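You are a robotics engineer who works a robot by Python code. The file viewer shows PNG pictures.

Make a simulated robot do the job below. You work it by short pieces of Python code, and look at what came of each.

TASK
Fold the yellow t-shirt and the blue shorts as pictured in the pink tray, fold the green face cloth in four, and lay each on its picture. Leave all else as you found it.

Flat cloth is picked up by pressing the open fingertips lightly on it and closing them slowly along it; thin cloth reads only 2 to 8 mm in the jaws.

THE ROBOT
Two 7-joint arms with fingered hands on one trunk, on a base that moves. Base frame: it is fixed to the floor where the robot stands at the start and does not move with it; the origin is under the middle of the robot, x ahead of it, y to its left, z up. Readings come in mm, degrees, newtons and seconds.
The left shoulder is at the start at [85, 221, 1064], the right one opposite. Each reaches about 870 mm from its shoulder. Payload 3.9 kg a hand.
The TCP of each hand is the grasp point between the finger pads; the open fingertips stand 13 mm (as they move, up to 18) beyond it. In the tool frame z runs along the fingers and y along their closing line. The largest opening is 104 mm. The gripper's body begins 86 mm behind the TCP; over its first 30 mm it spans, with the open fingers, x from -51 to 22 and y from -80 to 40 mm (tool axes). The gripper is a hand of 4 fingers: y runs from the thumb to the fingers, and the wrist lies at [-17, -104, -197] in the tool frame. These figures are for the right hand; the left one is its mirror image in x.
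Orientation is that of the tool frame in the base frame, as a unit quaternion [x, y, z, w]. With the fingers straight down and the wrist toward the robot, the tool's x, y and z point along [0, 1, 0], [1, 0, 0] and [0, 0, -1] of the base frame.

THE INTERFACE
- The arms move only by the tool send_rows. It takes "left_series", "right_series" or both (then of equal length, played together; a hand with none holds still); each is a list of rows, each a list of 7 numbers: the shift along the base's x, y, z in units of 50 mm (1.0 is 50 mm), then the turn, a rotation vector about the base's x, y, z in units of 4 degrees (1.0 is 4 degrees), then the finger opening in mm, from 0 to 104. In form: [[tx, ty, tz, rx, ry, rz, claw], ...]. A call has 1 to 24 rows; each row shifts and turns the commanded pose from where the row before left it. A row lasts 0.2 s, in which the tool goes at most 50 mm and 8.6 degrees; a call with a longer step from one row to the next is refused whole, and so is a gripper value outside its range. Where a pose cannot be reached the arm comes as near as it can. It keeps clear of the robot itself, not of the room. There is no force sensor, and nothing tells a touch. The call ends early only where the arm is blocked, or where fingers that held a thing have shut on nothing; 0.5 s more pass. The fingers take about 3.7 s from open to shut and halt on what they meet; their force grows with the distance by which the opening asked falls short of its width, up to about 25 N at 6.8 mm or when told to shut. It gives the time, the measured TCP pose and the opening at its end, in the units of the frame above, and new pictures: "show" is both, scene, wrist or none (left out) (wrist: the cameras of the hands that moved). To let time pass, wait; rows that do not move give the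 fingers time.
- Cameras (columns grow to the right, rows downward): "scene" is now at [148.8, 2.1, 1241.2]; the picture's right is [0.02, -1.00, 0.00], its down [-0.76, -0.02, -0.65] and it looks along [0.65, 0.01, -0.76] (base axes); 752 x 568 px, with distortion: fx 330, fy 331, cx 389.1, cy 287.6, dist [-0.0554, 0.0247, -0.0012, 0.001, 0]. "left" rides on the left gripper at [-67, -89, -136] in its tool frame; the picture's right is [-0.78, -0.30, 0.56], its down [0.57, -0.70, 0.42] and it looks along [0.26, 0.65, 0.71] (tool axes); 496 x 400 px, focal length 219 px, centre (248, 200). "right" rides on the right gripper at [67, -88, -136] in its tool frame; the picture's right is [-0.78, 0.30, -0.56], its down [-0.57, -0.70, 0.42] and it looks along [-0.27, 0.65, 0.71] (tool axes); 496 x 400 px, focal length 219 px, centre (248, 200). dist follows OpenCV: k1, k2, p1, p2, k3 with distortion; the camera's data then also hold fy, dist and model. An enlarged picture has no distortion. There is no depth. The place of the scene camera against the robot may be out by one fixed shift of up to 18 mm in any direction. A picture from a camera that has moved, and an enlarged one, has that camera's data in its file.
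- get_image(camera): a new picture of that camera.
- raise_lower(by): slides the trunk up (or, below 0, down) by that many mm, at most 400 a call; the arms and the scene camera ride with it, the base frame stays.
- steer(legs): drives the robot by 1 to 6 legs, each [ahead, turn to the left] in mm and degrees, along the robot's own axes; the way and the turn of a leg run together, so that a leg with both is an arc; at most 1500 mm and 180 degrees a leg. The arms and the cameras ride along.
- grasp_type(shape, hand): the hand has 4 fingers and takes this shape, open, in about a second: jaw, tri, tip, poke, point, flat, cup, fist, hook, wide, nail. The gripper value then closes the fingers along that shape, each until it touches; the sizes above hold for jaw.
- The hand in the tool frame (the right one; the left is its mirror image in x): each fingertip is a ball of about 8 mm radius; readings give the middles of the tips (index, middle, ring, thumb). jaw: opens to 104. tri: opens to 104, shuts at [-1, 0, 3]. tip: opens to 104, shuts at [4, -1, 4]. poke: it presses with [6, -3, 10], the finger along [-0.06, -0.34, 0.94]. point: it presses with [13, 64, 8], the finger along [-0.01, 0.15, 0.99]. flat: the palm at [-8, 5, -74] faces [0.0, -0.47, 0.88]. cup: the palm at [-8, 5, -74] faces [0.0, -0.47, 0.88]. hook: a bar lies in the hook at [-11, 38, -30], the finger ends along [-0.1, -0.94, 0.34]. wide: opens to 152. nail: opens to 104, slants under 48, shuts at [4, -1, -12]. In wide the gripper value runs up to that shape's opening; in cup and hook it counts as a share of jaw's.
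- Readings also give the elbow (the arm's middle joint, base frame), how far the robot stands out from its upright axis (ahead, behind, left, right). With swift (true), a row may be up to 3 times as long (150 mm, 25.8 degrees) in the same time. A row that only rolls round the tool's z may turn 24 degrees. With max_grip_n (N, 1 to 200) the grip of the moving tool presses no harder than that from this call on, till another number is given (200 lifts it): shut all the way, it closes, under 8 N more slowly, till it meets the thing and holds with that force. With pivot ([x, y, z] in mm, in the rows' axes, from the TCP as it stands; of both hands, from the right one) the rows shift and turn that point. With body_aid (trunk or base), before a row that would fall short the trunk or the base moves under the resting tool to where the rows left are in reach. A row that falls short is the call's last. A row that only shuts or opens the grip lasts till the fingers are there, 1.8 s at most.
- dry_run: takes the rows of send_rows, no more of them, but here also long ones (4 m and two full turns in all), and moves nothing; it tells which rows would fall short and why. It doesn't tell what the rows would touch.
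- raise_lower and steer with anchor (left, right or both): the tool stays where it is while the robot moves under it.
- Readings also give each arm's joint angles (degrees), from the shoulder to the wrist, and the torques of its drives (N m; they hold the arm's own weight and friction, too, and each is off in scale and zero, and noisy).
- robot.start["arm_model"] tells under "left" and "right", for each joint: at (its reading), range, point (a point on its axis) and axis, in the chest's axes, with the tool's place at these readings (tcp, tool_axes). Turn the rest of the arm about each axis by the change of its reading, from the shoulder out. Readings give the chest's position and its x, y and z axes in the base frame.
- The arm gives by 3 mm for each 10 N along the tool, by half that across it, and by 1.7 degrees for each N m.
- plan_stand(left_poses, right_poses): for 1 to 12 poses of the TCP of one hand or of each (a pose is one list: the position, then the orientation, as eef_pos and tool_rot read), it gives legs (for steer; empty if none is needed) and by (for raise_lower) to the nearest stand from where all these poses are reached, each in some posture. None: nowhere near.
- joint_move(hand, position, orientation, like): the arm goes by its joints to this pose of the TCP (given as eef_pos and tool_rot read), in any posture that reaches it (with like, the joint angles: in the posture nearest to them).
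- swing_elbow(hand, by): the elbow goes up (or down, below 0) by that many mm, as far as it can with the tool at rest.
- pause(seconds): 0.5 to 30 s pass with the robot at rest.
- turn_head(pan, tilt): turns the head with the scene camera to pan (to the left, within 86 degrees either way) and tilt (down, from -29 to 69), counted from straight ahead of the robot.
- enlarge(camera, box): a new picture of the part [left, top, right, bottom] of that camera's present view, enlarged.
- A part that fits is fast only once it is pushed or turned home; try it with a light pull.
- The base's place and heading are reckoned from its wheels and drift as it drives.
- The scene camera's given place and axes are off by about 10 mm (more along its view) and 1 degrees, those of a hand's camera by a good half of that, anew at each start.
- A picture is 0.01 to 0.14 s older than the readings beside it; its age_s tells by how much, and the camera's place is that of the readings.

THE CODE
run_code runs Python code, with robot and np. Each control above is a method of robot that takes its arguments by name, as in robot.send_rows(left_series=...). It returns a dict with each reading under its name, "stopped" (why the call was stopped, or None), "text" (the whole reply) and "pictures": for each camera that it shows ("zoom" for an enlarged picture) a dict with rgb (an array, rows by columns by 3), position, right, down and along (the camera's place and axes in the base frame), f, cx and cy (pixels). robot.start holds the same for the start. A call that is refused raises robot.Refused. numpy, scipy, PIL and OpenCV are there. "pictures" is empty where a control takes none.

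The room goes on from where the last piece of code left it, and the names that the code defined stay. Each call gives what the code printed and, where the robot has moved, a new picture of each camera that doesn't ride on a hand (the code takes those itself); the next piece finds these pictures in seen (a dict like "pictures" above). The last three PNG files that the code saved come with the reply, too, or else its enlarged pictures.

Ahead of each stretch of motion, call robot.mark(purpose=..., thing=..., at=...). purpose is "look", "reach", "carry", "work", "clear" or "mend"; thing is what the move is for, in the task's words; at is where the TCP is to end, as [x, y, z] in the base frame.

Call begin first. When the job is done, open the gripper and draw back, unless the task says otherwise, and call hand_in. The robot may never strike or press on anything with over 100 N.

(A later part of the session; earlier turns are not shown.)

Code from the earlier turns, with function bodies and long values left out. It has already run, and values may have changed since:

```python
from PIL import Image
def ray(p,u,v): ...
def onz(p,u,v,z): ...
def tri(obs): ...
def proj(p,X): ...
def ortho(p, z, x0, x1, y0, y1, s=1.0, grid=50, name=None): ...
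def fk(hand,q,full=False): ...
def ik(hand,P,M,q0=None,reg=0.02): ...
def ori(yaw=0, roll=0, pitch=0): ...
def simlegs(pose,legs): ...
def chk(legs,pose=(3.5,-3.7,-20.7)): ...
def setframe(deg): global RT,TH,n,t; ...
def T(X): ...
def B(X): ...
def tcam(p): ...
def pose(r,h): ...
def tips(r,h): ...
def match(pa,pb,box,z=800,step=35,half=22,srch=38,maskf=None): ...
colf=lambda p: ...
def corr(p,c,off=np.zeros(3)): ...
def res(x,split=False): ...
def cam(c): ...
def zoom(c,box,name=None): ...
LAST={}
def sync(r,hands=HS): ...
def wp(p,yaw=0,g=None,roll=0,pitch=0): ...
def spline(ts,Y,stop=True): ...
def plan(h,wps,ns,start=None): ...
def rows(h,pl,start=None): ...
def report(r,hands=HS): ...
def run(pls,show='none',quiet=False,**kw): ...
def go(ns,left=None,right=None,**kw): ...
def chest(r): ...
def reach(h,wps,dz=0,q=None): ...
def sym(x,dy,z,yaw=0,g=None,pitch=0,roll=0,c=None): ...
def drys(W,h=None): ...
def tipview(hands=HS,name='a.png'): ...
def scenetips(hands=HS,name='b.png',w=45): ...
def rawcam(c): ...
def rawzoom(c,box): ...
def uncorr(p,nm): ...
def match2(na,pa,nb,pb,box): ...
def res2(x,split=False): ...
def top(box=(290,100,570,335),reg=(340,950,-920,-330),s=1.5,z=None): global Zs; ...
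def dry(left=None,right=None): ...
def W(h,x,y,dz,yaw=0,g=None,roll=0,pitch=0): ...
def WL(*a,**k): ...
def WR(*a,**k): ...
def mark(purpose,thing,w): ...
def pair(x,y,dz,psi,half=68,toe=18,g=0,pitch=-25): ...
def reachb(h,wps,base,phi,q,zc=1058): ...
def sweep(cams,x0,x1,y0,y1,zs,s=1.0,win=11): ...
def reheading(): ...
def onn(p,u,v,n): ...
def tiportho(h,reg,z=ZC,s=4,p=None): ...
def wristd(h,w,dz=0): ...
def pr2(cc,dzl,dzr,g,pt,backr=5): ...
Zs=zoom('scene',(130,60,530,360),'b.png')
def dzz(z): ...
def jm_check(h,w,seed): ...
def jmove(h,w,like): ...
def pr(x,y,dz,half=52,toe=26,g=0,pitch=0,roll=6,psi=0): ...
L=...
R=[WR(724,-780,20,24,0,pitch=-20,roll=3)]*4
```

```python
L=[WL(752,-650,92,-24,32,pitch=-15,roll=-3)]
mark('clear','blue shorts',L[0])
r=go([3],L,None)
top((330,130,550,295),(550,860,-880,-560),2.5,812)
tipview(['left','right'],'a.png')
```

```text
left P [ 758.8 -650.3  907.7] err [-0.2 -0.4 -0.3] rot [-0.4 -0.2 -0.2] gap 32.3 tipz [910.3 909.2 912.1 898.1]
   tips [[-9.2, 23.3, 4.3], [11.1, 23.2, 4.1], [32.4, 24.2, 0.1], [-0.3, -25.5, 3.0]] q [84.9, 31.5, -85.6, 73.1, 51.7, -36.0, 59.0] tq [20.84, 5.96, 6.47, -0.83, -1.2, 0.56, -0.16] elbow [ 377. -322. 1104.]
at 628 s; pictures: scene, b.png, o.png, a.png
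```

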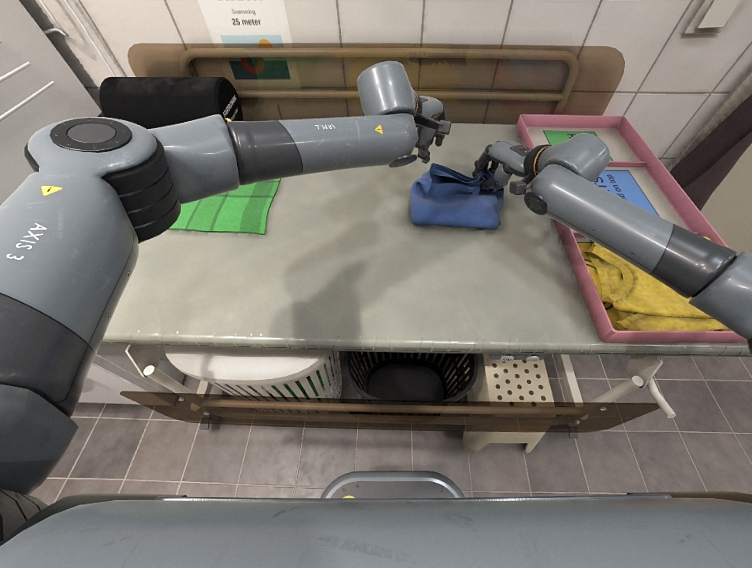

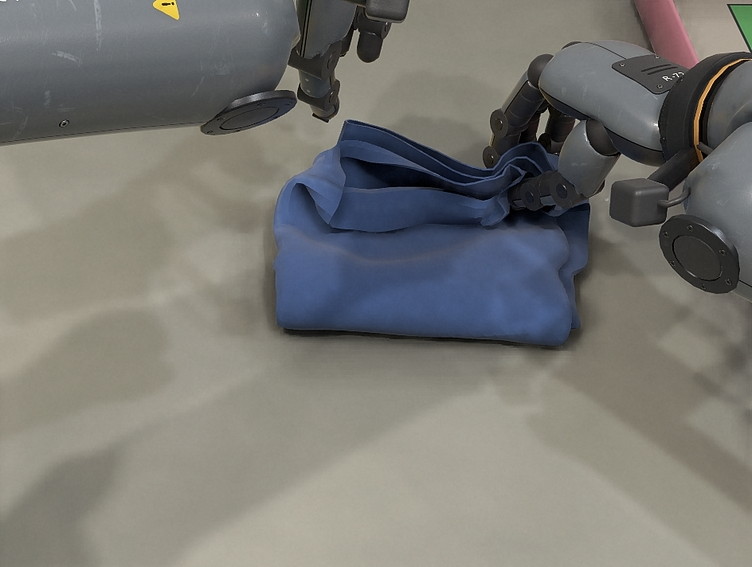

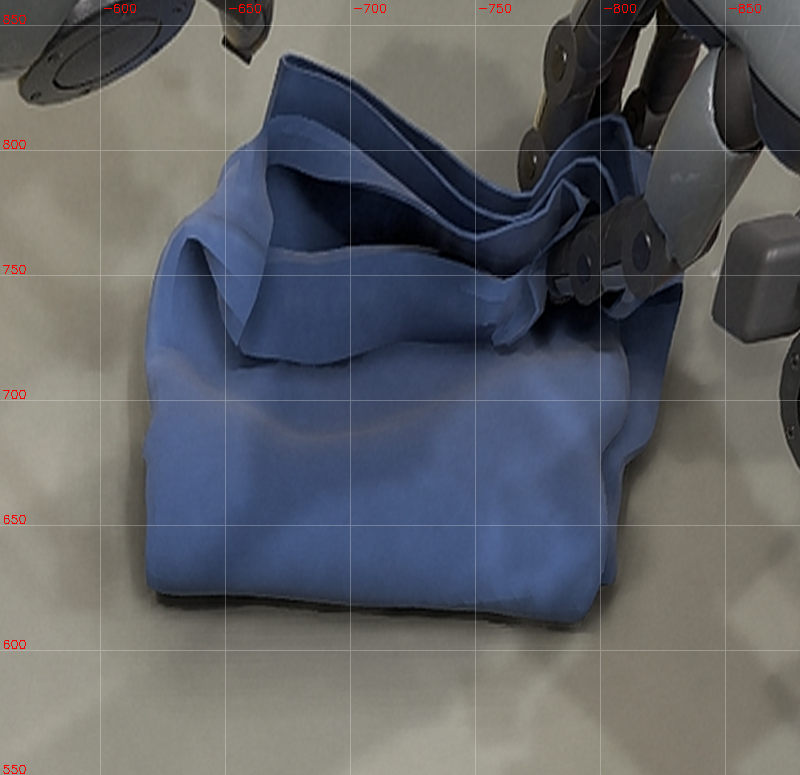

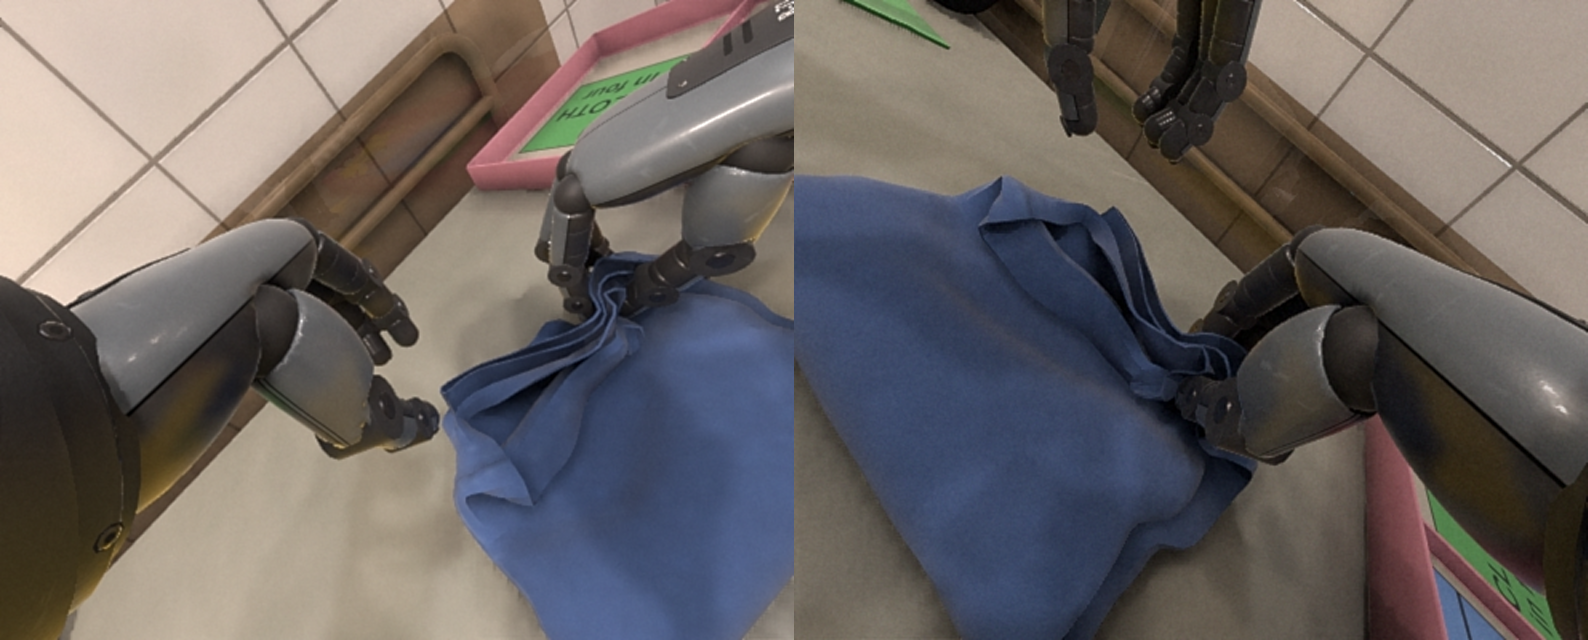

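```python
pl,pr_=LAST['left'],LAST['right']
def t3(*obs):
    return tri([(p,u,v) for p,u,v in obs])
try:
    print('cuff corner',t3((Zs,330,226),(pl,532/1.6,503/1.6),(pr_,(982-794)/1.6,227/1.6)))
    print('cuff fold corner',t3((Zs,297,182),(pl,466/1.6,495/1.6),(pr_,(1002-794)/1.6,178/1.6)))
    print('top leg corner',t3((Zs,347,121),(pl,443/1.6,388/1.6),(pr_,(1114-794)/1.6,208/1.6)))
    print('cuff right',t3((Zs,484,224),(pl,632/1.6,357/1.6),(pr_,(1130-794)/1.6,385/1.6)))
except Exception as e: print(e)
z1=zoom('right',(70,80,270,260),'b.png')
z2=zoom('left',(250,160,450,360),'o.png')
z3=zoom('scene',(405,155,515,235),'a.png')
```

```text
cuff corner (array([ 699.47, -650.48,  828.88]), [2.9, 2.9, 1.2])
cuff fold corner (array([ 720.08, -629.25,  845.15]), [2.5, 2.4, 2.4])
top leg corner (array([ 773.  , -663.69,  855.13]), [1.9, 2.7, 2.8])
cuff right (array([ 715.48, -755.13,  816.14]), [2.5, 1.7, 1.2])
at 628 s; pictures: b.png, o.png, a.png
```

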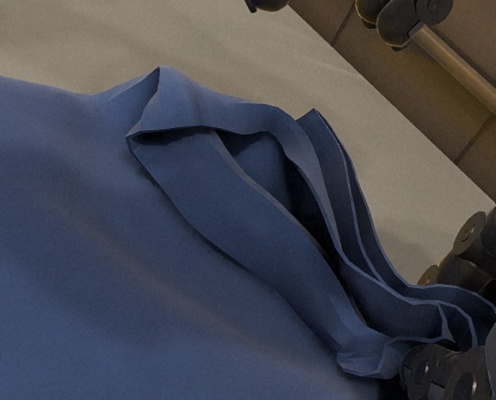

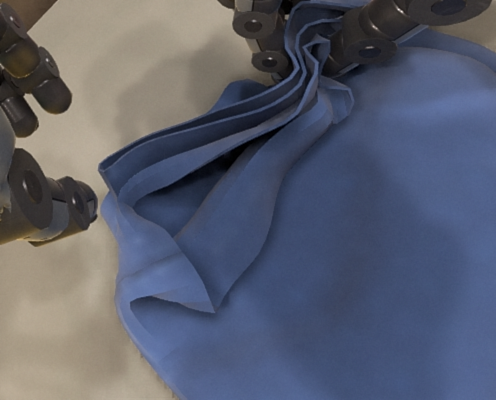

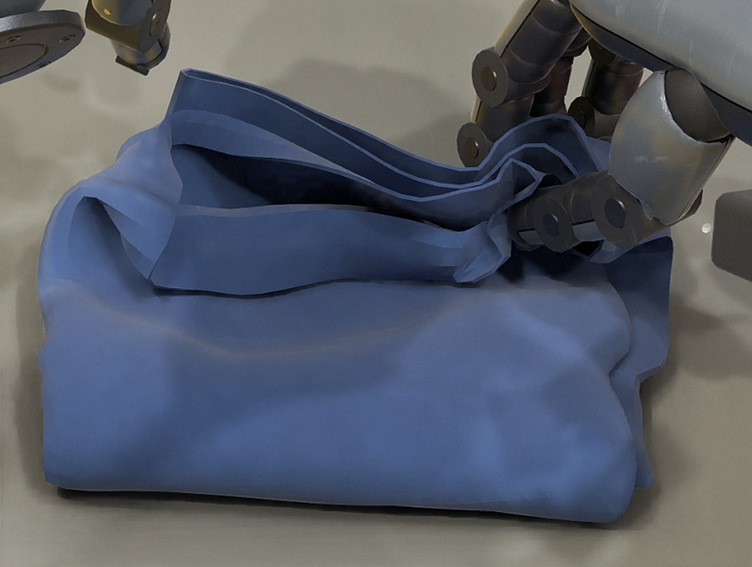

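```python
def thumbL(x,y,z,yaw=-8,g=60,pitch=-35):
    P,M,_=WL(x,y,0,yaw,g,pitch=pitch)
    th=M@np.array([0,-(g/2+8.5),3.0])
    P=np.array([P[0],P[1],z+4])-th
    return (P,M,g)
L=[thumbL(684,-640,872),thumbL(676,-640,842),thumbL(686,-640,831)]
R=[WR(724,-780,17,24,0,pitch=-20,roll=3),WR(724,-780,14,24,0,pitch=-20,roll=3),WR(724,-780,12,24,0,pitch=-20,roll=3)]
if dry(L+[thumbL(790,-640,838)],R+R[-1:]):
    mark('reach','blue shorts',L[-1])
    r=go([5,2,2],L,R)
tipview(['left','right'],'a.png')
z3=zoom('scene',(395,145,515,235),'b.png')
```

```text
every row is in reach
left P [ 722.  -644.9  859.1] err [-0.5 -0.9 -0.4] rot [ 0.1 -0.  -0.5] gap 59.4 tipz [877.2 877.3 882.2 834.3]
   tips [[-10.8, 38.1, 4.5], [10.8, 37.0, 3.7], [33.4, 38.8, -0.9], [0.0, -38.4, 3.4]] q [67.8, 30.0, -84.6, 82.5, -5.7, -54.9, 100.3] tq [19.06, 3.53, 6.77, 0.82, -1.23, -0.13, -0.09] elbow [ 357. -303. 1018.]
right P [ 728.  -782.7  823.9] err [ 1.4 -0.3  0.9] rot [0.5 0.1 0.9] gap 7.8 tipz [824.5 823.6 823.5 823. ]
   tips [[8.6, 13.0, 4.7], [-11.2, 13.0, 4.3], [-29.6, 7.0, 1.0], [0.8, -2.8, 0.0]] q [40.4, 56.9, -48.1, 92.4, 48.6, -29.7, 27.3] tq [14.2, 9.58, 8.66, 3.58, -0.94, 0.52, 0.16] elbow [  269. -1021.   991.]
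at 631 s; pictures: scene, a.png, b.png
```

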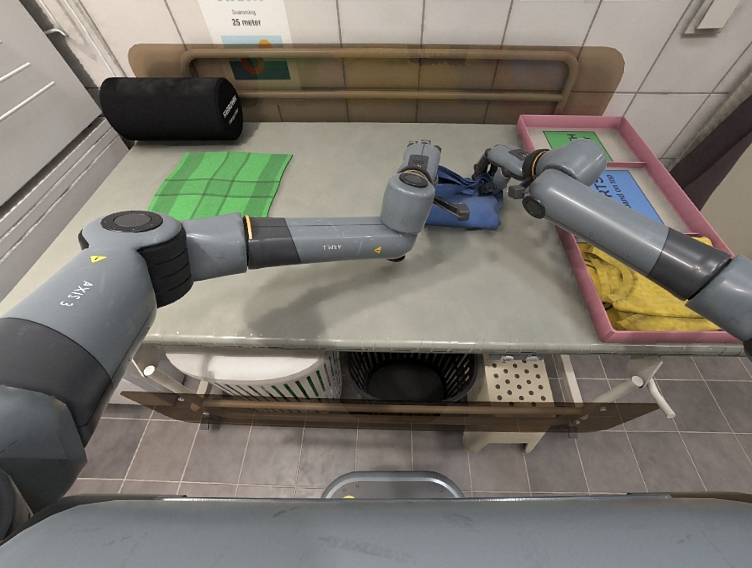

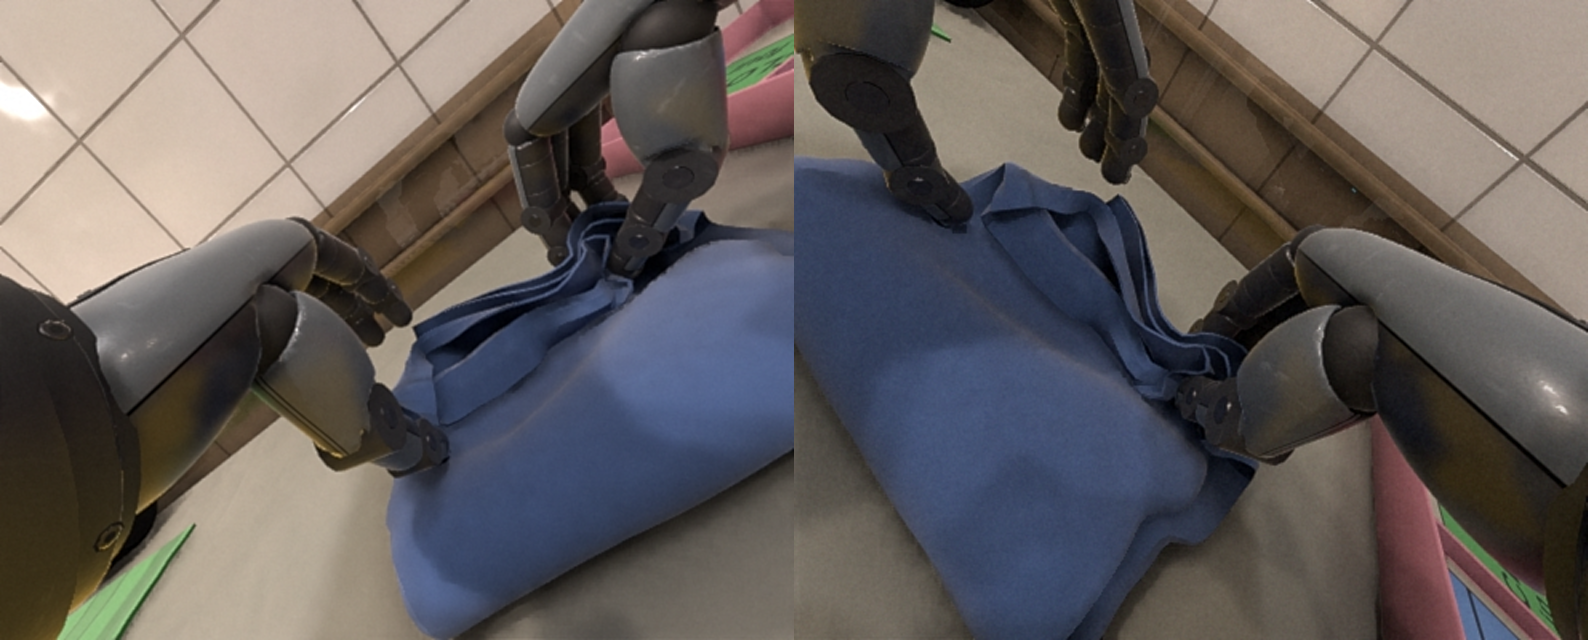

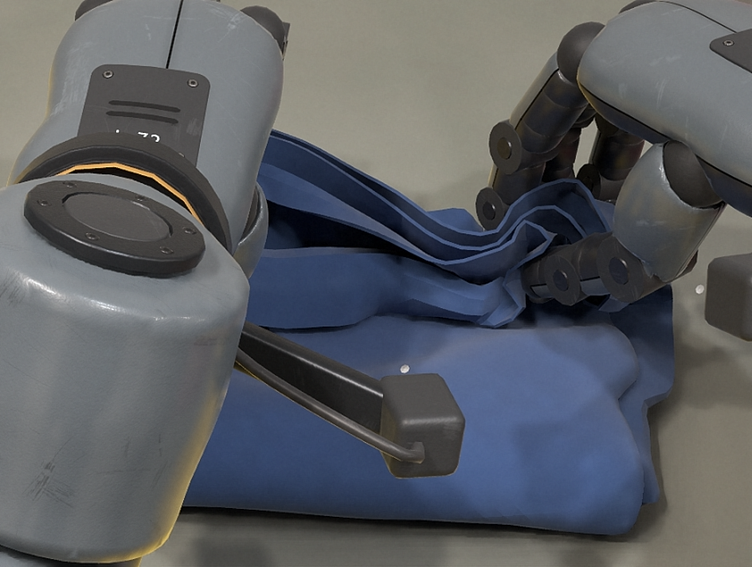

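```python
L=[thumbL(712,-642,833,pitch=-33),thumbL(740,-645,840,pitch=-30),thumbL(772,-649,838,pitch=-26)]
R=[WR(724,-780,10,24,0,pitch=-20,roll=3)]*3
mark('work','blue shorts',L[-1])
r=go([3,3,3],L,R)
tipview(['left','right'],'a.png')
z3=zoom('scene',(395,145,515,235),'b.png')
```

```text
left P [ 811.7 -654.4  860.5] err [-0.2 -0.9 -1.1] rot [-0.1 -0.  -0.2] gap 60.1 tipz [873.2 873.4 878.3 840.6]
   tips [[-10.8, 38.1, 4.5], [10.8, 37.0, 3.7], [33.4, 38.8, -0.9], [0.0, -38.4, 3.4]] q [77.0, 15.5, -84.9, 51.1, 18.6, -39.0, 85.0] tq [20.34, 4.98, 4.89, -0.5, -1.26, 0.01, -0.05] elbow [ 373. -386. 1040.]
right P [ 727.9 -782.5  821.4] err [ 1.4 -0.   0.4] rot [0.5 0.1 0.9] gap 7.8 tipz [822.  821.1 821.  820.5]
   tips [[8.6, 13.0, 4.7], [-11.2, 13.0, 4.3], [-29.6, 7.0, 1.0], [0.8, -2.8, 0.0]] q [40.3, 56.7, -48.1, 92.3, 48.5, -29.6, 27.3] tq [14.01, 9.92, 8.41, 3.46, -0.96, 0.53, 0.13] elbow [  269. -1020.   990.]
at 634 s; pictures: scene, a.png, b.png
```

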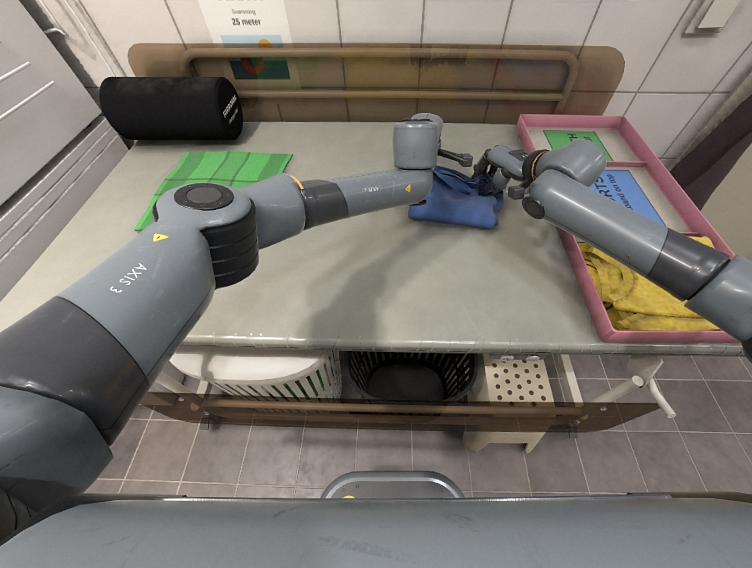

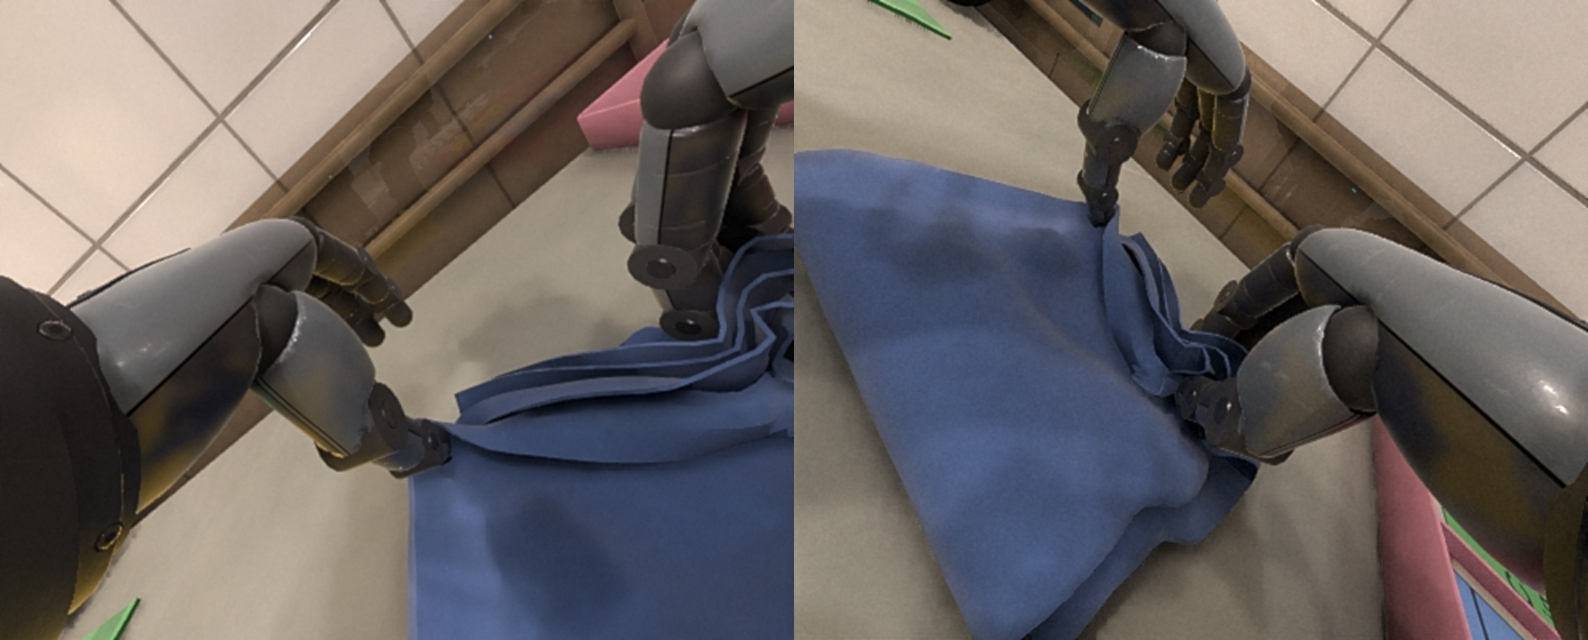

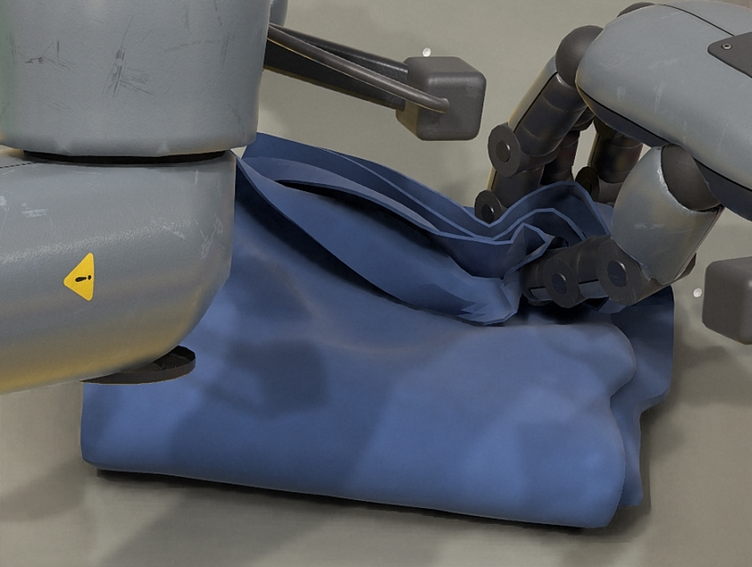

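```python
L=[thumbL(797,-657,833,pitch=-26),thumbL(812,-650,858,pitch=-26),thumbL(780,-620,900,pitch=-26),thumbL(720,-590,915,yaw=-12,pitch=-26),thumbL(690,-580,915,yaw=-12,pitch=-26)]
R=[WR(724,-780,10,24,0,pitch=-20,roll=3)]*2+[WR(735,-779,17,22,26,pitch=-20,roll=3),WR(775,-772,25,18,34,pitch=-20,roll=3),WR(790,-775,66,18,40,pitch=-20,roll=3)]
if dry(L,R):
    r=go([3,2,4,4,3],L,R)
top((330,130,550,295),(550,860,-880,-560),2.5,812)
tipview(['left','right'],'a.png')
```

```text
every row is in reach
left P [ 729.4 -588.7  938.3] err [-0.1 -2.  -0.3] rot [-0.1  0.  -0.3] gap 60.1 tipz [951.  951.2 956.  918.4]
   tips [[-10.8, 38.1, 4.5], [10.8, 37.0, 3.7], [33.4, 38.8, -0.9], [0.0, -38.4, 3.4]] q [75.6, 44.1, -79.5, 93.9, 20.7, -50.5, 82.0] tq [19.29, 5.88, 7.29, 0.79, -1.47, 0.06, -0.01] elbow [ 352. -250. 1083.]
right P [ 793.8 -777.7  877. ] err [ 1.3 -0.3 -0. ] rot [0.9 0.  0.9] gap 38.6 tipz [883.2 881.6 884.3 865.2]
   tips [[9.6, 27.1, 4.1], [-10.9, 27.4, 4.4], [-31.8, 28.4, 0.4], [0.6, -27.7, 2.4]] q [51.7, 49.1, -47.6, 79.2, 50.2, -36.2, 27.2] tq [16.66, 9.41, 8.51, 3.7, -1.08, 0.7, 0.19] elbow [ 316. -979. 1007.]
at 638 s; pictures: scene, b.png, o.png, a.png
```

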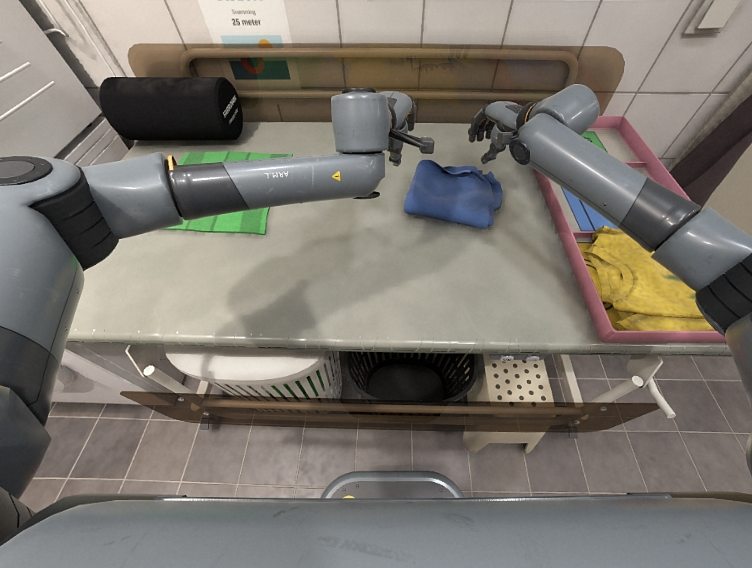

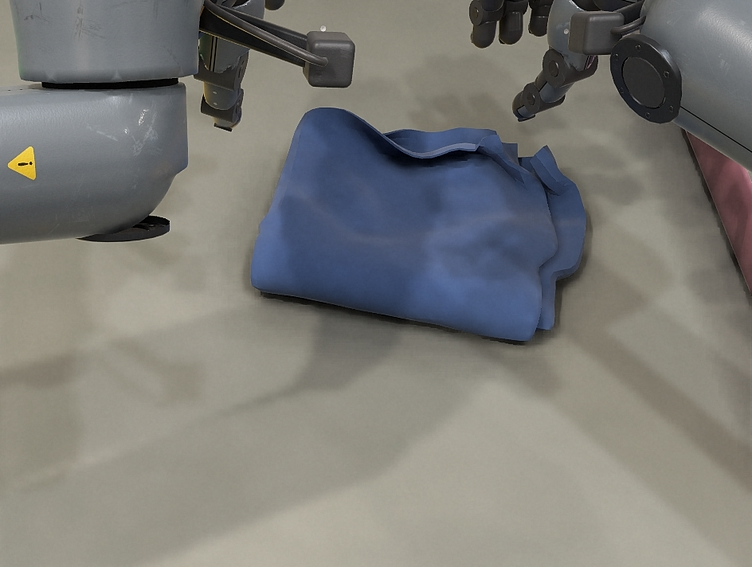

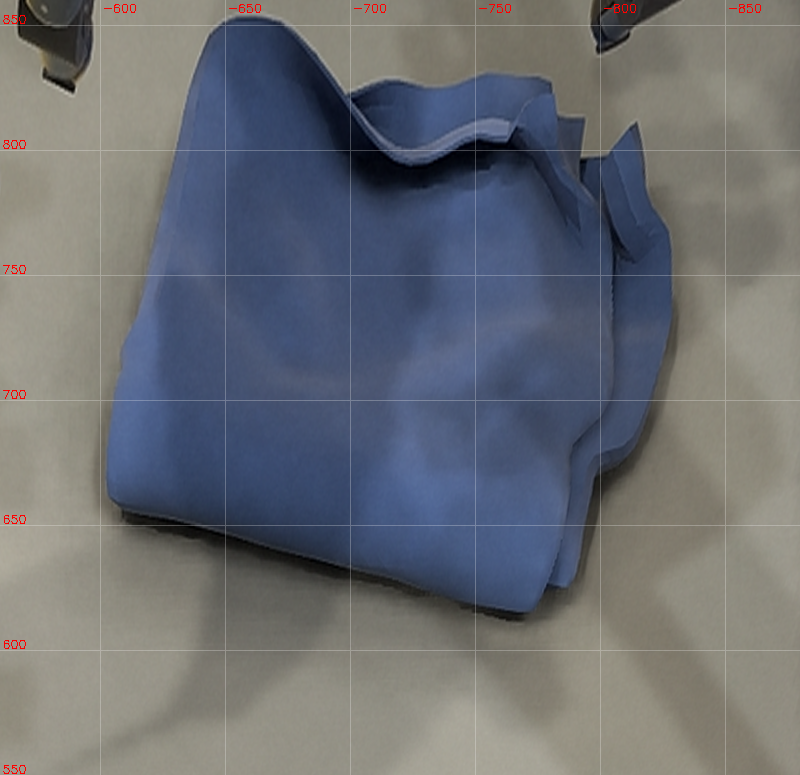

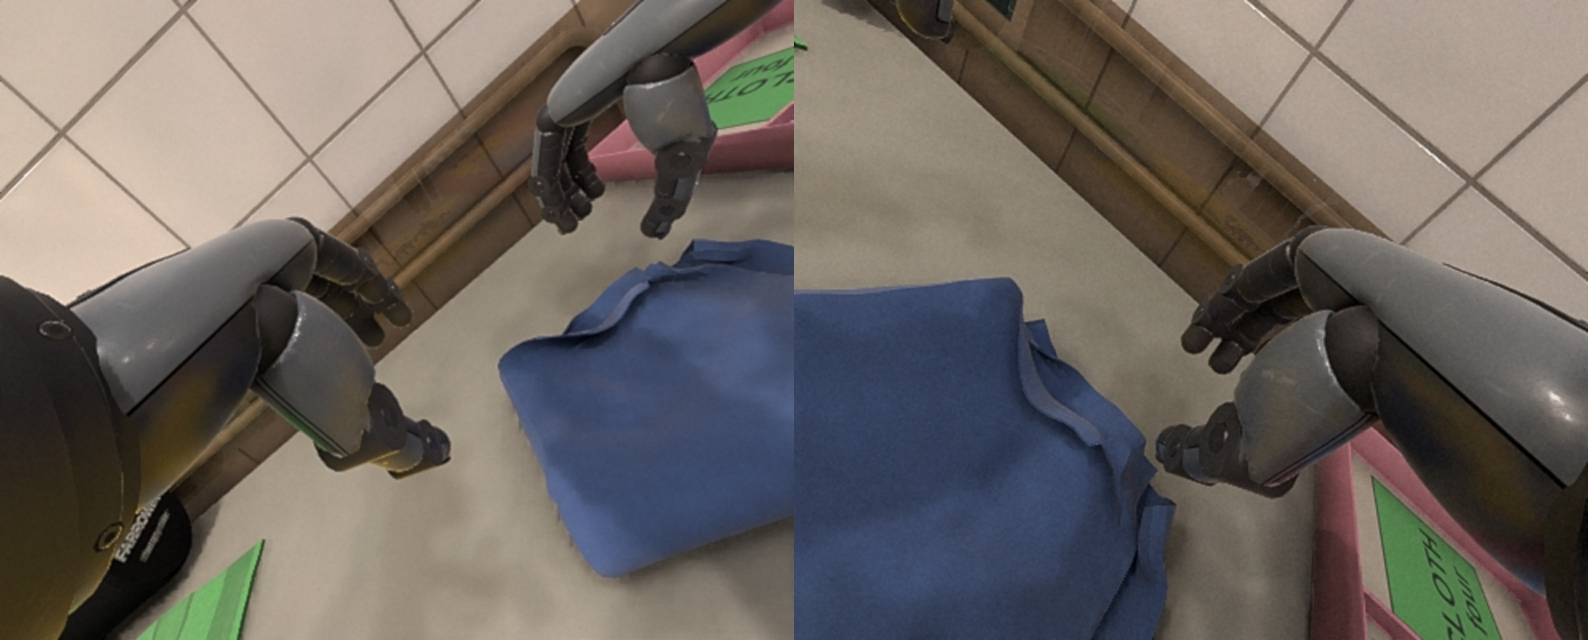

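```python
p=LAST['left'];P,M=pose(LAST['r'],'left')
print({k:(v if k!='rgb' else None) for k,v in p.items()})
P2,M2,_=WL(470,-815,70,-90,40)
q=dict(p);Rr=M2@M.T
q['position']=P2+Rr@(np.array(p['position'])-P)
for k in ('right','down','along'): q[k]=Rr@np.array(p[k])
print('cabinet foot',onz(q,640/1.6,57/1.6,0),onz(q,790/1.6,40/1.6,0),'toilet',onz(q,462/1.6,75/1.6,0))
c,A=chest(LAST['r']);print(c,np.degrees(np.arctan2(A[1,0],A[0,0])))
print({k:v for k,v in LAST['r'].items() if k not in('text','pictures')})
q0=LAST['r']['left_joint angles']
for zc in (1096,1058):
  for phi in (-70,-80,-90):
    reachb('left',[WL(736,-900,260,-85,0,pitch=-25),WL(736,-1020,170,-90,0,pitch=-25),WL(736,-1150,22,-90,0,pitch=-25),WL(736,-1175,60,-90,0,pitch=-25)],c[:2],phi,q0,zc=zc)
```

```text
{'position': array([ 562.93, -617.29, 1026.62]), 'right': array([-0.19, -0.75, -0.63]), 'down': array([-0.32,  0.65, -0.69]), 'along': array([ 0.93,  0.07, -0.36]), 'f': 219.2, 'cx': 248.0, 'cy': 200.0, 'age_s': 0.041, 'rgb': None}
cabinet foot [ -503.21 -1976.78     0.  ] [ -672.87 -1606.65     0.  ] toilet [ -130.14 -2830.46     0.  ]
[   6.99 -595.62 1096.6 ] 1.3632465274558254
{'stopped': None, 'time_s': 638.3, 'left_eef_pos': [871.5, -345.2, 938.3], 'left_tool_rot': [0.658, 0.718, 0.165, 0.153], 'left_finger_gap': 60.1, 'left_shape': 'jaw', 'left_fingertips': [[-10.8, 38.1, 4.5], [10.8, 37.0, 3.7], [33.4, 38.8, -0.9], [0.0, -38.4, 3.4]], 'left_joint angles': [75.6, 44.1, -79.5, 93.9, 20.7, -50.5, 82.0], 'left_joint torques': [19.29, 5.88, 7.29, 0.79, -1.47, 0.06, -0.01], 'left_elbow': [410.9, -134.1, 1083.0], 'right_eef_pos': [989.2, -506.5, 877.0], 'right_tool_rot': [0.45, 0.875, 0.172, 0.05], 'right_finger_gap': 38.6, 'right_shape': 'jaw', 'right_fingertips': [[9.6, 27.1, 4.1], [-10.9, 27.4, 4.4],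 [-31.8, 28.4, 0.4], [0.6, -27.7, 2.4]], 'right_joint angles': [51.7, 49.1, -47.6, 79.2, 50.2, -36.2, 27.2], 'right_joint torques': [16.66, 9.41, 8.51, 3.7, -1.08, 0.7, 0.19], 'right_elbow': [592.9, -841.0, 1007.0], "left joints allow a turn about the tool's z of": [50.0, -120.0], "right joints allow a turn about the tool's z of": [110.0, -60.0], 'trunk travel left (down, up)': [-549.0, 391.0], 'robot x, y, heading': [185.2, -570.5, 18.5], 'stands out': [840.0, 240.0, 400.0, 460.0], 'chest position': [183.8, -566.6, 1096.6], 'chest axes': [[0.9474, 0.32, -0.0002], [-0.32, 0.9474, 0.0], [0.0002, 0.0, 1.0]], 'head pan, tilt': [0.0, 55.1]}
l phi-70 P[ 743. -900. 1076.] q[ 23.  56.  42.  90.  72. -90. -25.] err 0/0 elbow [ 507. -606.  976.]
l phi-70 P[  743. -1020.   986.] q[ 33.  49.  27.  75.  67. -78. -36.] err 0/0 elbow [ 493. -668.  969.]
l phi-70 P[  743. -1150.   838.] q[ 59.  44.   4.  22.  78. -53. -65.] err 2/1 elbow [ 471. -771. 1040.]
l phi-70 P[  743. -1175.   876.] q[ 64.  45. -10.  20.  87. -50. -60.] err 6/2 elbow [ 470. -780. 1063.]
l phi-80 P[ 743. -900. 1076.] q[  19.   54.   61.   91.   65. -101.  -30.] err 0/0 elbow [ 496. -672.  965.]
l phi-80 P[  743. -1020.   986.] q[ 26.  48.  47.  79.  61. -87. -39.] err 0/0 elbow [ 477. -716.  952.]
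l phi-80 P[  743. -1150.   838.] q[ 42.  45.  34.  41.  58. -63. -59.] err 0/0 elbow [ 460. -787.  982.]
l phi-80 P[  743. -1175.   876.] q[ 50.  48.  30.  34.  57. -62. -58.] err 0/0 elbow [ 464. -806. 1020.]
l phi-90 P[ 743. -900. 1076.] q[  16.   57.   79.   89.   58. -110.  -35.] err 0/0 elbow [ 485. -732.  972.]
l phi-90 P[  743. -1020.   986.] q[ 21.  50.  66.  79.  55. -95. -44.] err 0/0 elbow [ 462. -766.  949.]
l phi-90 P[  743. -1150.   838.] q[ 31.  47.  53.  48.  52. -70. -60.] err 0/0 elbow [ 445. -815.  962.]
l phi-90 P[  743. -1175.   876.] q[ 37.  51.  49.  44.  51. -69. -58.] err 0/0 elbow [ 450. -831.  991.]
l phi-70 P[ 743. -900. 1076.] q[ 28.  59.  41.  87.  72. -93. -24.] err 0/0 elbow [ 516. -618.  962.]
l phi-70 P[  743. -1020.   986.] q[ 37.  51.  26.  74.  67. -81. -34.] err 0/0 elbow [ 500. -675.  950.]
l phi-70 P[  743. -1150.   838.] q[ 58.  43.  12.  29.  67. -58. -59.] err 0/0 elbow [ 472. -769.  999.]
l phi-70 P[  743. -1175.   876.] q[ 67.  46.  -8.  21.  82. -53. -57.] err 4/1 elbow [ 471. -783. 1041.]
l phi-80 P[ 743. -900. 1076.] q[  25.   58.   60.   88.   63. -105.  -28.] err 0/0 elbow [ 505. -688.  954.]
l phi-80 P[  743. -1020.   986.] q[ 30.  51.  47.  78.  59. -90. -37.] err 0/0 elbow [ 484. -727.  933.]
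l phi-80 P[  743. -1150.   838.] q[ 42.  45.  35.  47.  56. -67. -54.] err 0/0 elbow [ 461. -787.  947.]
l phi-80 P[  743. -1175.   876.] q[ 50.  48.  30.  39.  55. -66. -54.] err 0/0 elbow [ 465. -807.  985.]
l phi-90 P[ 743. -900. 1076.] q[  21.   62.   78.   86.   55. -113.  -34.] err 0/0 elbow [ 494. -745.  963.]
l phi-90 P[  743. -1020.   986.] q[ 25.  53.  65.  78.  53. -98. -42.] err 0/0 elbow [ 469. -778.  932.]
l phi-90 P[  743. -1150.   838.] q[ 33.  48.  54.  52.  50. -73. -56.] err 0/0 elbow [ 446. -819.  930.]
l phi-90 P[  743. -1175.   876.] q[ 39.  52.  49.  47.  49. -73. -54.] err 0/0 elbow [ 452. -835.  961.]
at 638 s; pictures: none, as the robot has not moved
```

```python
psi=-14;a=np.radians(psi);nv=np.array([np.cos(a),np.sin(a)]);N0=np.array([630,-703.])
def NG(s,dz,g,pitch=-25): return WL(*(N0+s*nv),dz,psi,g,pitch=pitch)
L=[WL(670,-660,100,psi,54,pitch=-25),NG(12,52,52)]
R=[WR(640,-850,150,20,40,pitch=-25),WR(440,-900,190,20,40,pitch=-35)]
dry(L,R);reach('left',L+[NG(17,11,52),WL(690,-760,240,-45,0,pitch=-25)]);reach('right',R)
```

```text
right hand would fall short: row 2 (row 2: joint 2, 4 at its end (1 is at the shoulder); short by 17.0 mm and 1.0 degrees; another posture of the arm reaches the last pose; with body_aid the robot looks for a place from which the rows are in reach)
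left [ 677. -660.  916.] q [ 75.  37. -81.  97.  17. -59.  87.] err 0 0.0 elbow [ 364. -283. 1068.]
left [ 649. -706.  868.] q [ 73.  28. -85.  94.  10. -62.  92.] err 0 0.0 elbow [ 367. -319. 1039.]
left [ 653. -707.  827.] q [ 70.  26. -87.  88.   6. -59.  95.] err 0 0.0 elbow [ 363. -327. 1019.]
left [ 697. -760. 1056.] q [ 90.  29. -70.  81.  59. -38.  38.] err 0 0.0 elbow [ 380. -340. 1134.]
right [ 643. -852.  961.] q [ 22.  81. -24. 120.  49. -35.  39.] err 0 0.0 elbow [  172. -1093.  1061.]
right [ 443. -902. 1001.] q [-64.  71.  63. 142. 114. -22. -18.] err 19 9.7 elbow [  -57. -1079.  1108.]
at 638 s; pictures: scene
```

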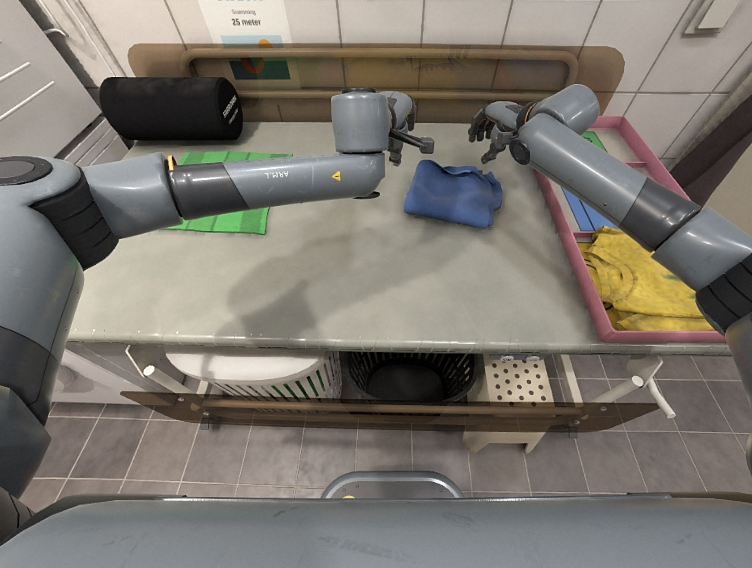

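```python
R=[WR(660,-850,115,15,40,pitch=-15),WR(530,-920,130,10,40,pitch=-8)]
if dry(L,R):
    mark('reach','blue shorts',L[-1])
    r=go([5,6],L,R)
top((330,130,550,295),(550,860,-880,-560),2.5,812)
tipview(['left'],'a.png')
b=tiportho('left',(560,800,-830,-590),z=808,s=3.2);Image.fromarray(b).save('o.png')
```

```text
every row is in reach
left P [ 648.2 -707.   867.7] err [-0.5 -1.3 -0.3] rot [-0.3 -0.  -0.2] gap 52.6 tipz [877.9 878.5 881.4 850.5]
   tips [[-9.9, 34.1, 4.8], [11.1, 34.0, 3.9], [31.7, 34.8, 1.0], [-0.2, -35.0, 2.6]] q [73.0, 28.3, -85.2, 93.9, 10.2, -61.9, 92.5] tq [17.23, 4.38, 7.04, 1.55, -1.67, -0.01, -0.09] elbow [ 367. -319. 1040.]
right P [ 533.1 -921.8  941.2] err [0.5 0.6 0.2] rot [ 1.  -0.1  0.6] gap 38.6 tipz [941.2 940.6 944.4 934.9]
   tips [[9.6, 27.1, 4.1], [-10.9, 27.4, 4.4], [-31.8, 28.4, 0.4], [0.6, -27.7, 2.4]] q [16.6, 125.6, -32.2, 134.4, 66.2, -19.1, 55.9] tq [6.71, 11.65, 7.09, -4.66, -0.67, 0.27, 0.11] elbow [   96. -1060.  1257.]
at 641 s; pictures: scene, b.png, a.png, o.png
```

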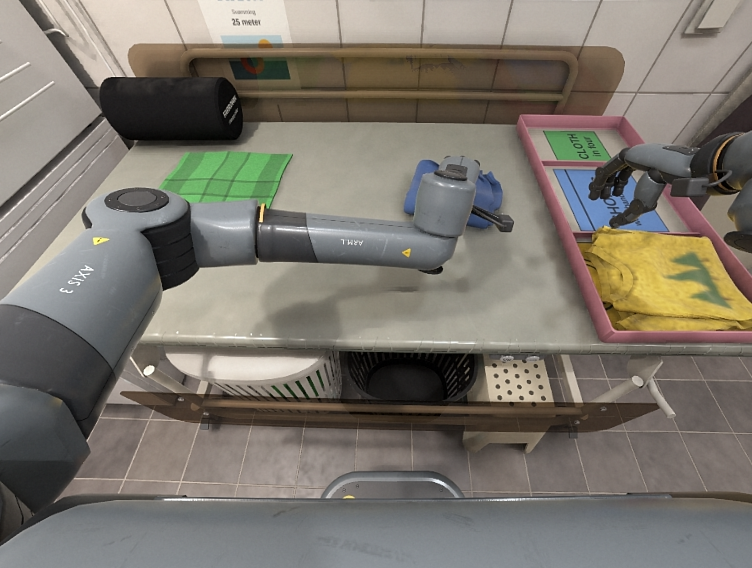

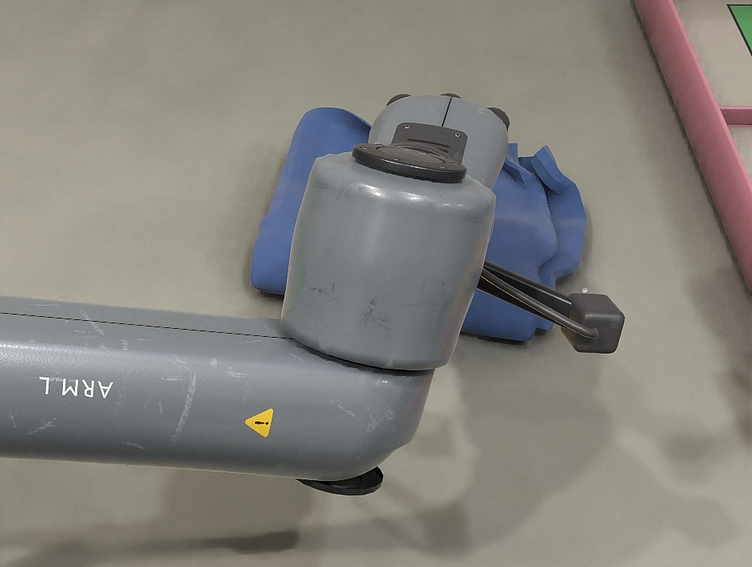

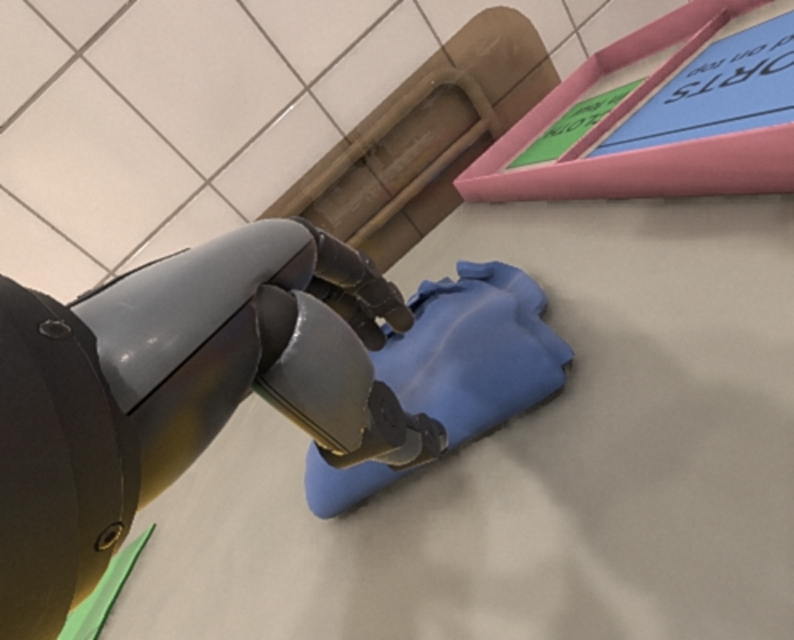

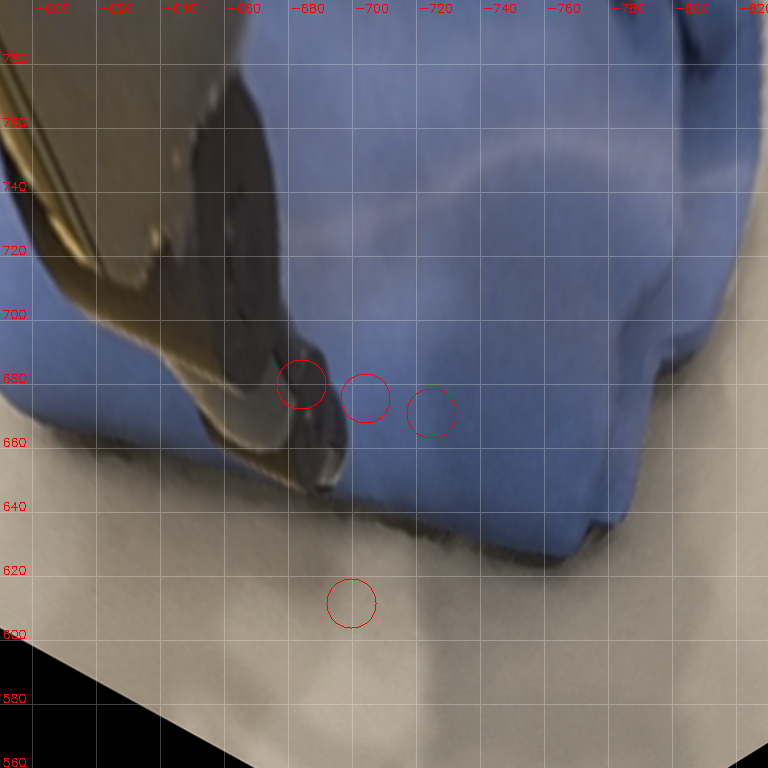

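```python
N0=np.array([637,-694.])
r=go([3,2],[NG(17,22,52),NG(17,11,52)])
r=go([11,3],[NG(22,2,0),NG(22,2,0)])
tipview(['left'],'a.png')
top((330,130,550,295),(550,860,-880,-560),2.5,812)
```

```text
left P [ 658.8 -700.   830.3] err [-1.7 -2.   3.3] rot [-0.3  0.3 -0.3] gap 51.7 tipz [840.3 841.  843.8 813.9]
   tips [[-9.9, 34.1, 4.8], [11.1, 34.0, 3.9], [31.7, 34.8, 1.0], [-0.6, -32.2, 3.2]] q [70.2, 26.9, -87.3, 88.5, 6.5, -57.4, 94.6] tq [14.48, 3.67, 4.84, 0.78, -0.33, -0.03, -0.15] elbow [ 363. -321. 1024.]
left P [ 664.3 -701.3  821.9] err [-1.  -2.1  3.9] rot [-0.4 -0.2 -0.4] gap 14.4 tipz [825.3 825.7 826.2 821.3]
   tips [[-7.8, 15.6, 3.7], [10.7, 17.0, 3.8], [31.2, 12.4, 0.9], [-1.4, -2.8, -0.7]] q [69.5, 25.8, -87.6, 86.1, 5.0, -56.1, 95.4] tq [13.46, 3.3, 4.21, 0.74, -0.03, -0.02, -0.23] elbow [ 362. -325. 1018.]
at 646 s; pictures: scene, a.png, b.png, o.png
```

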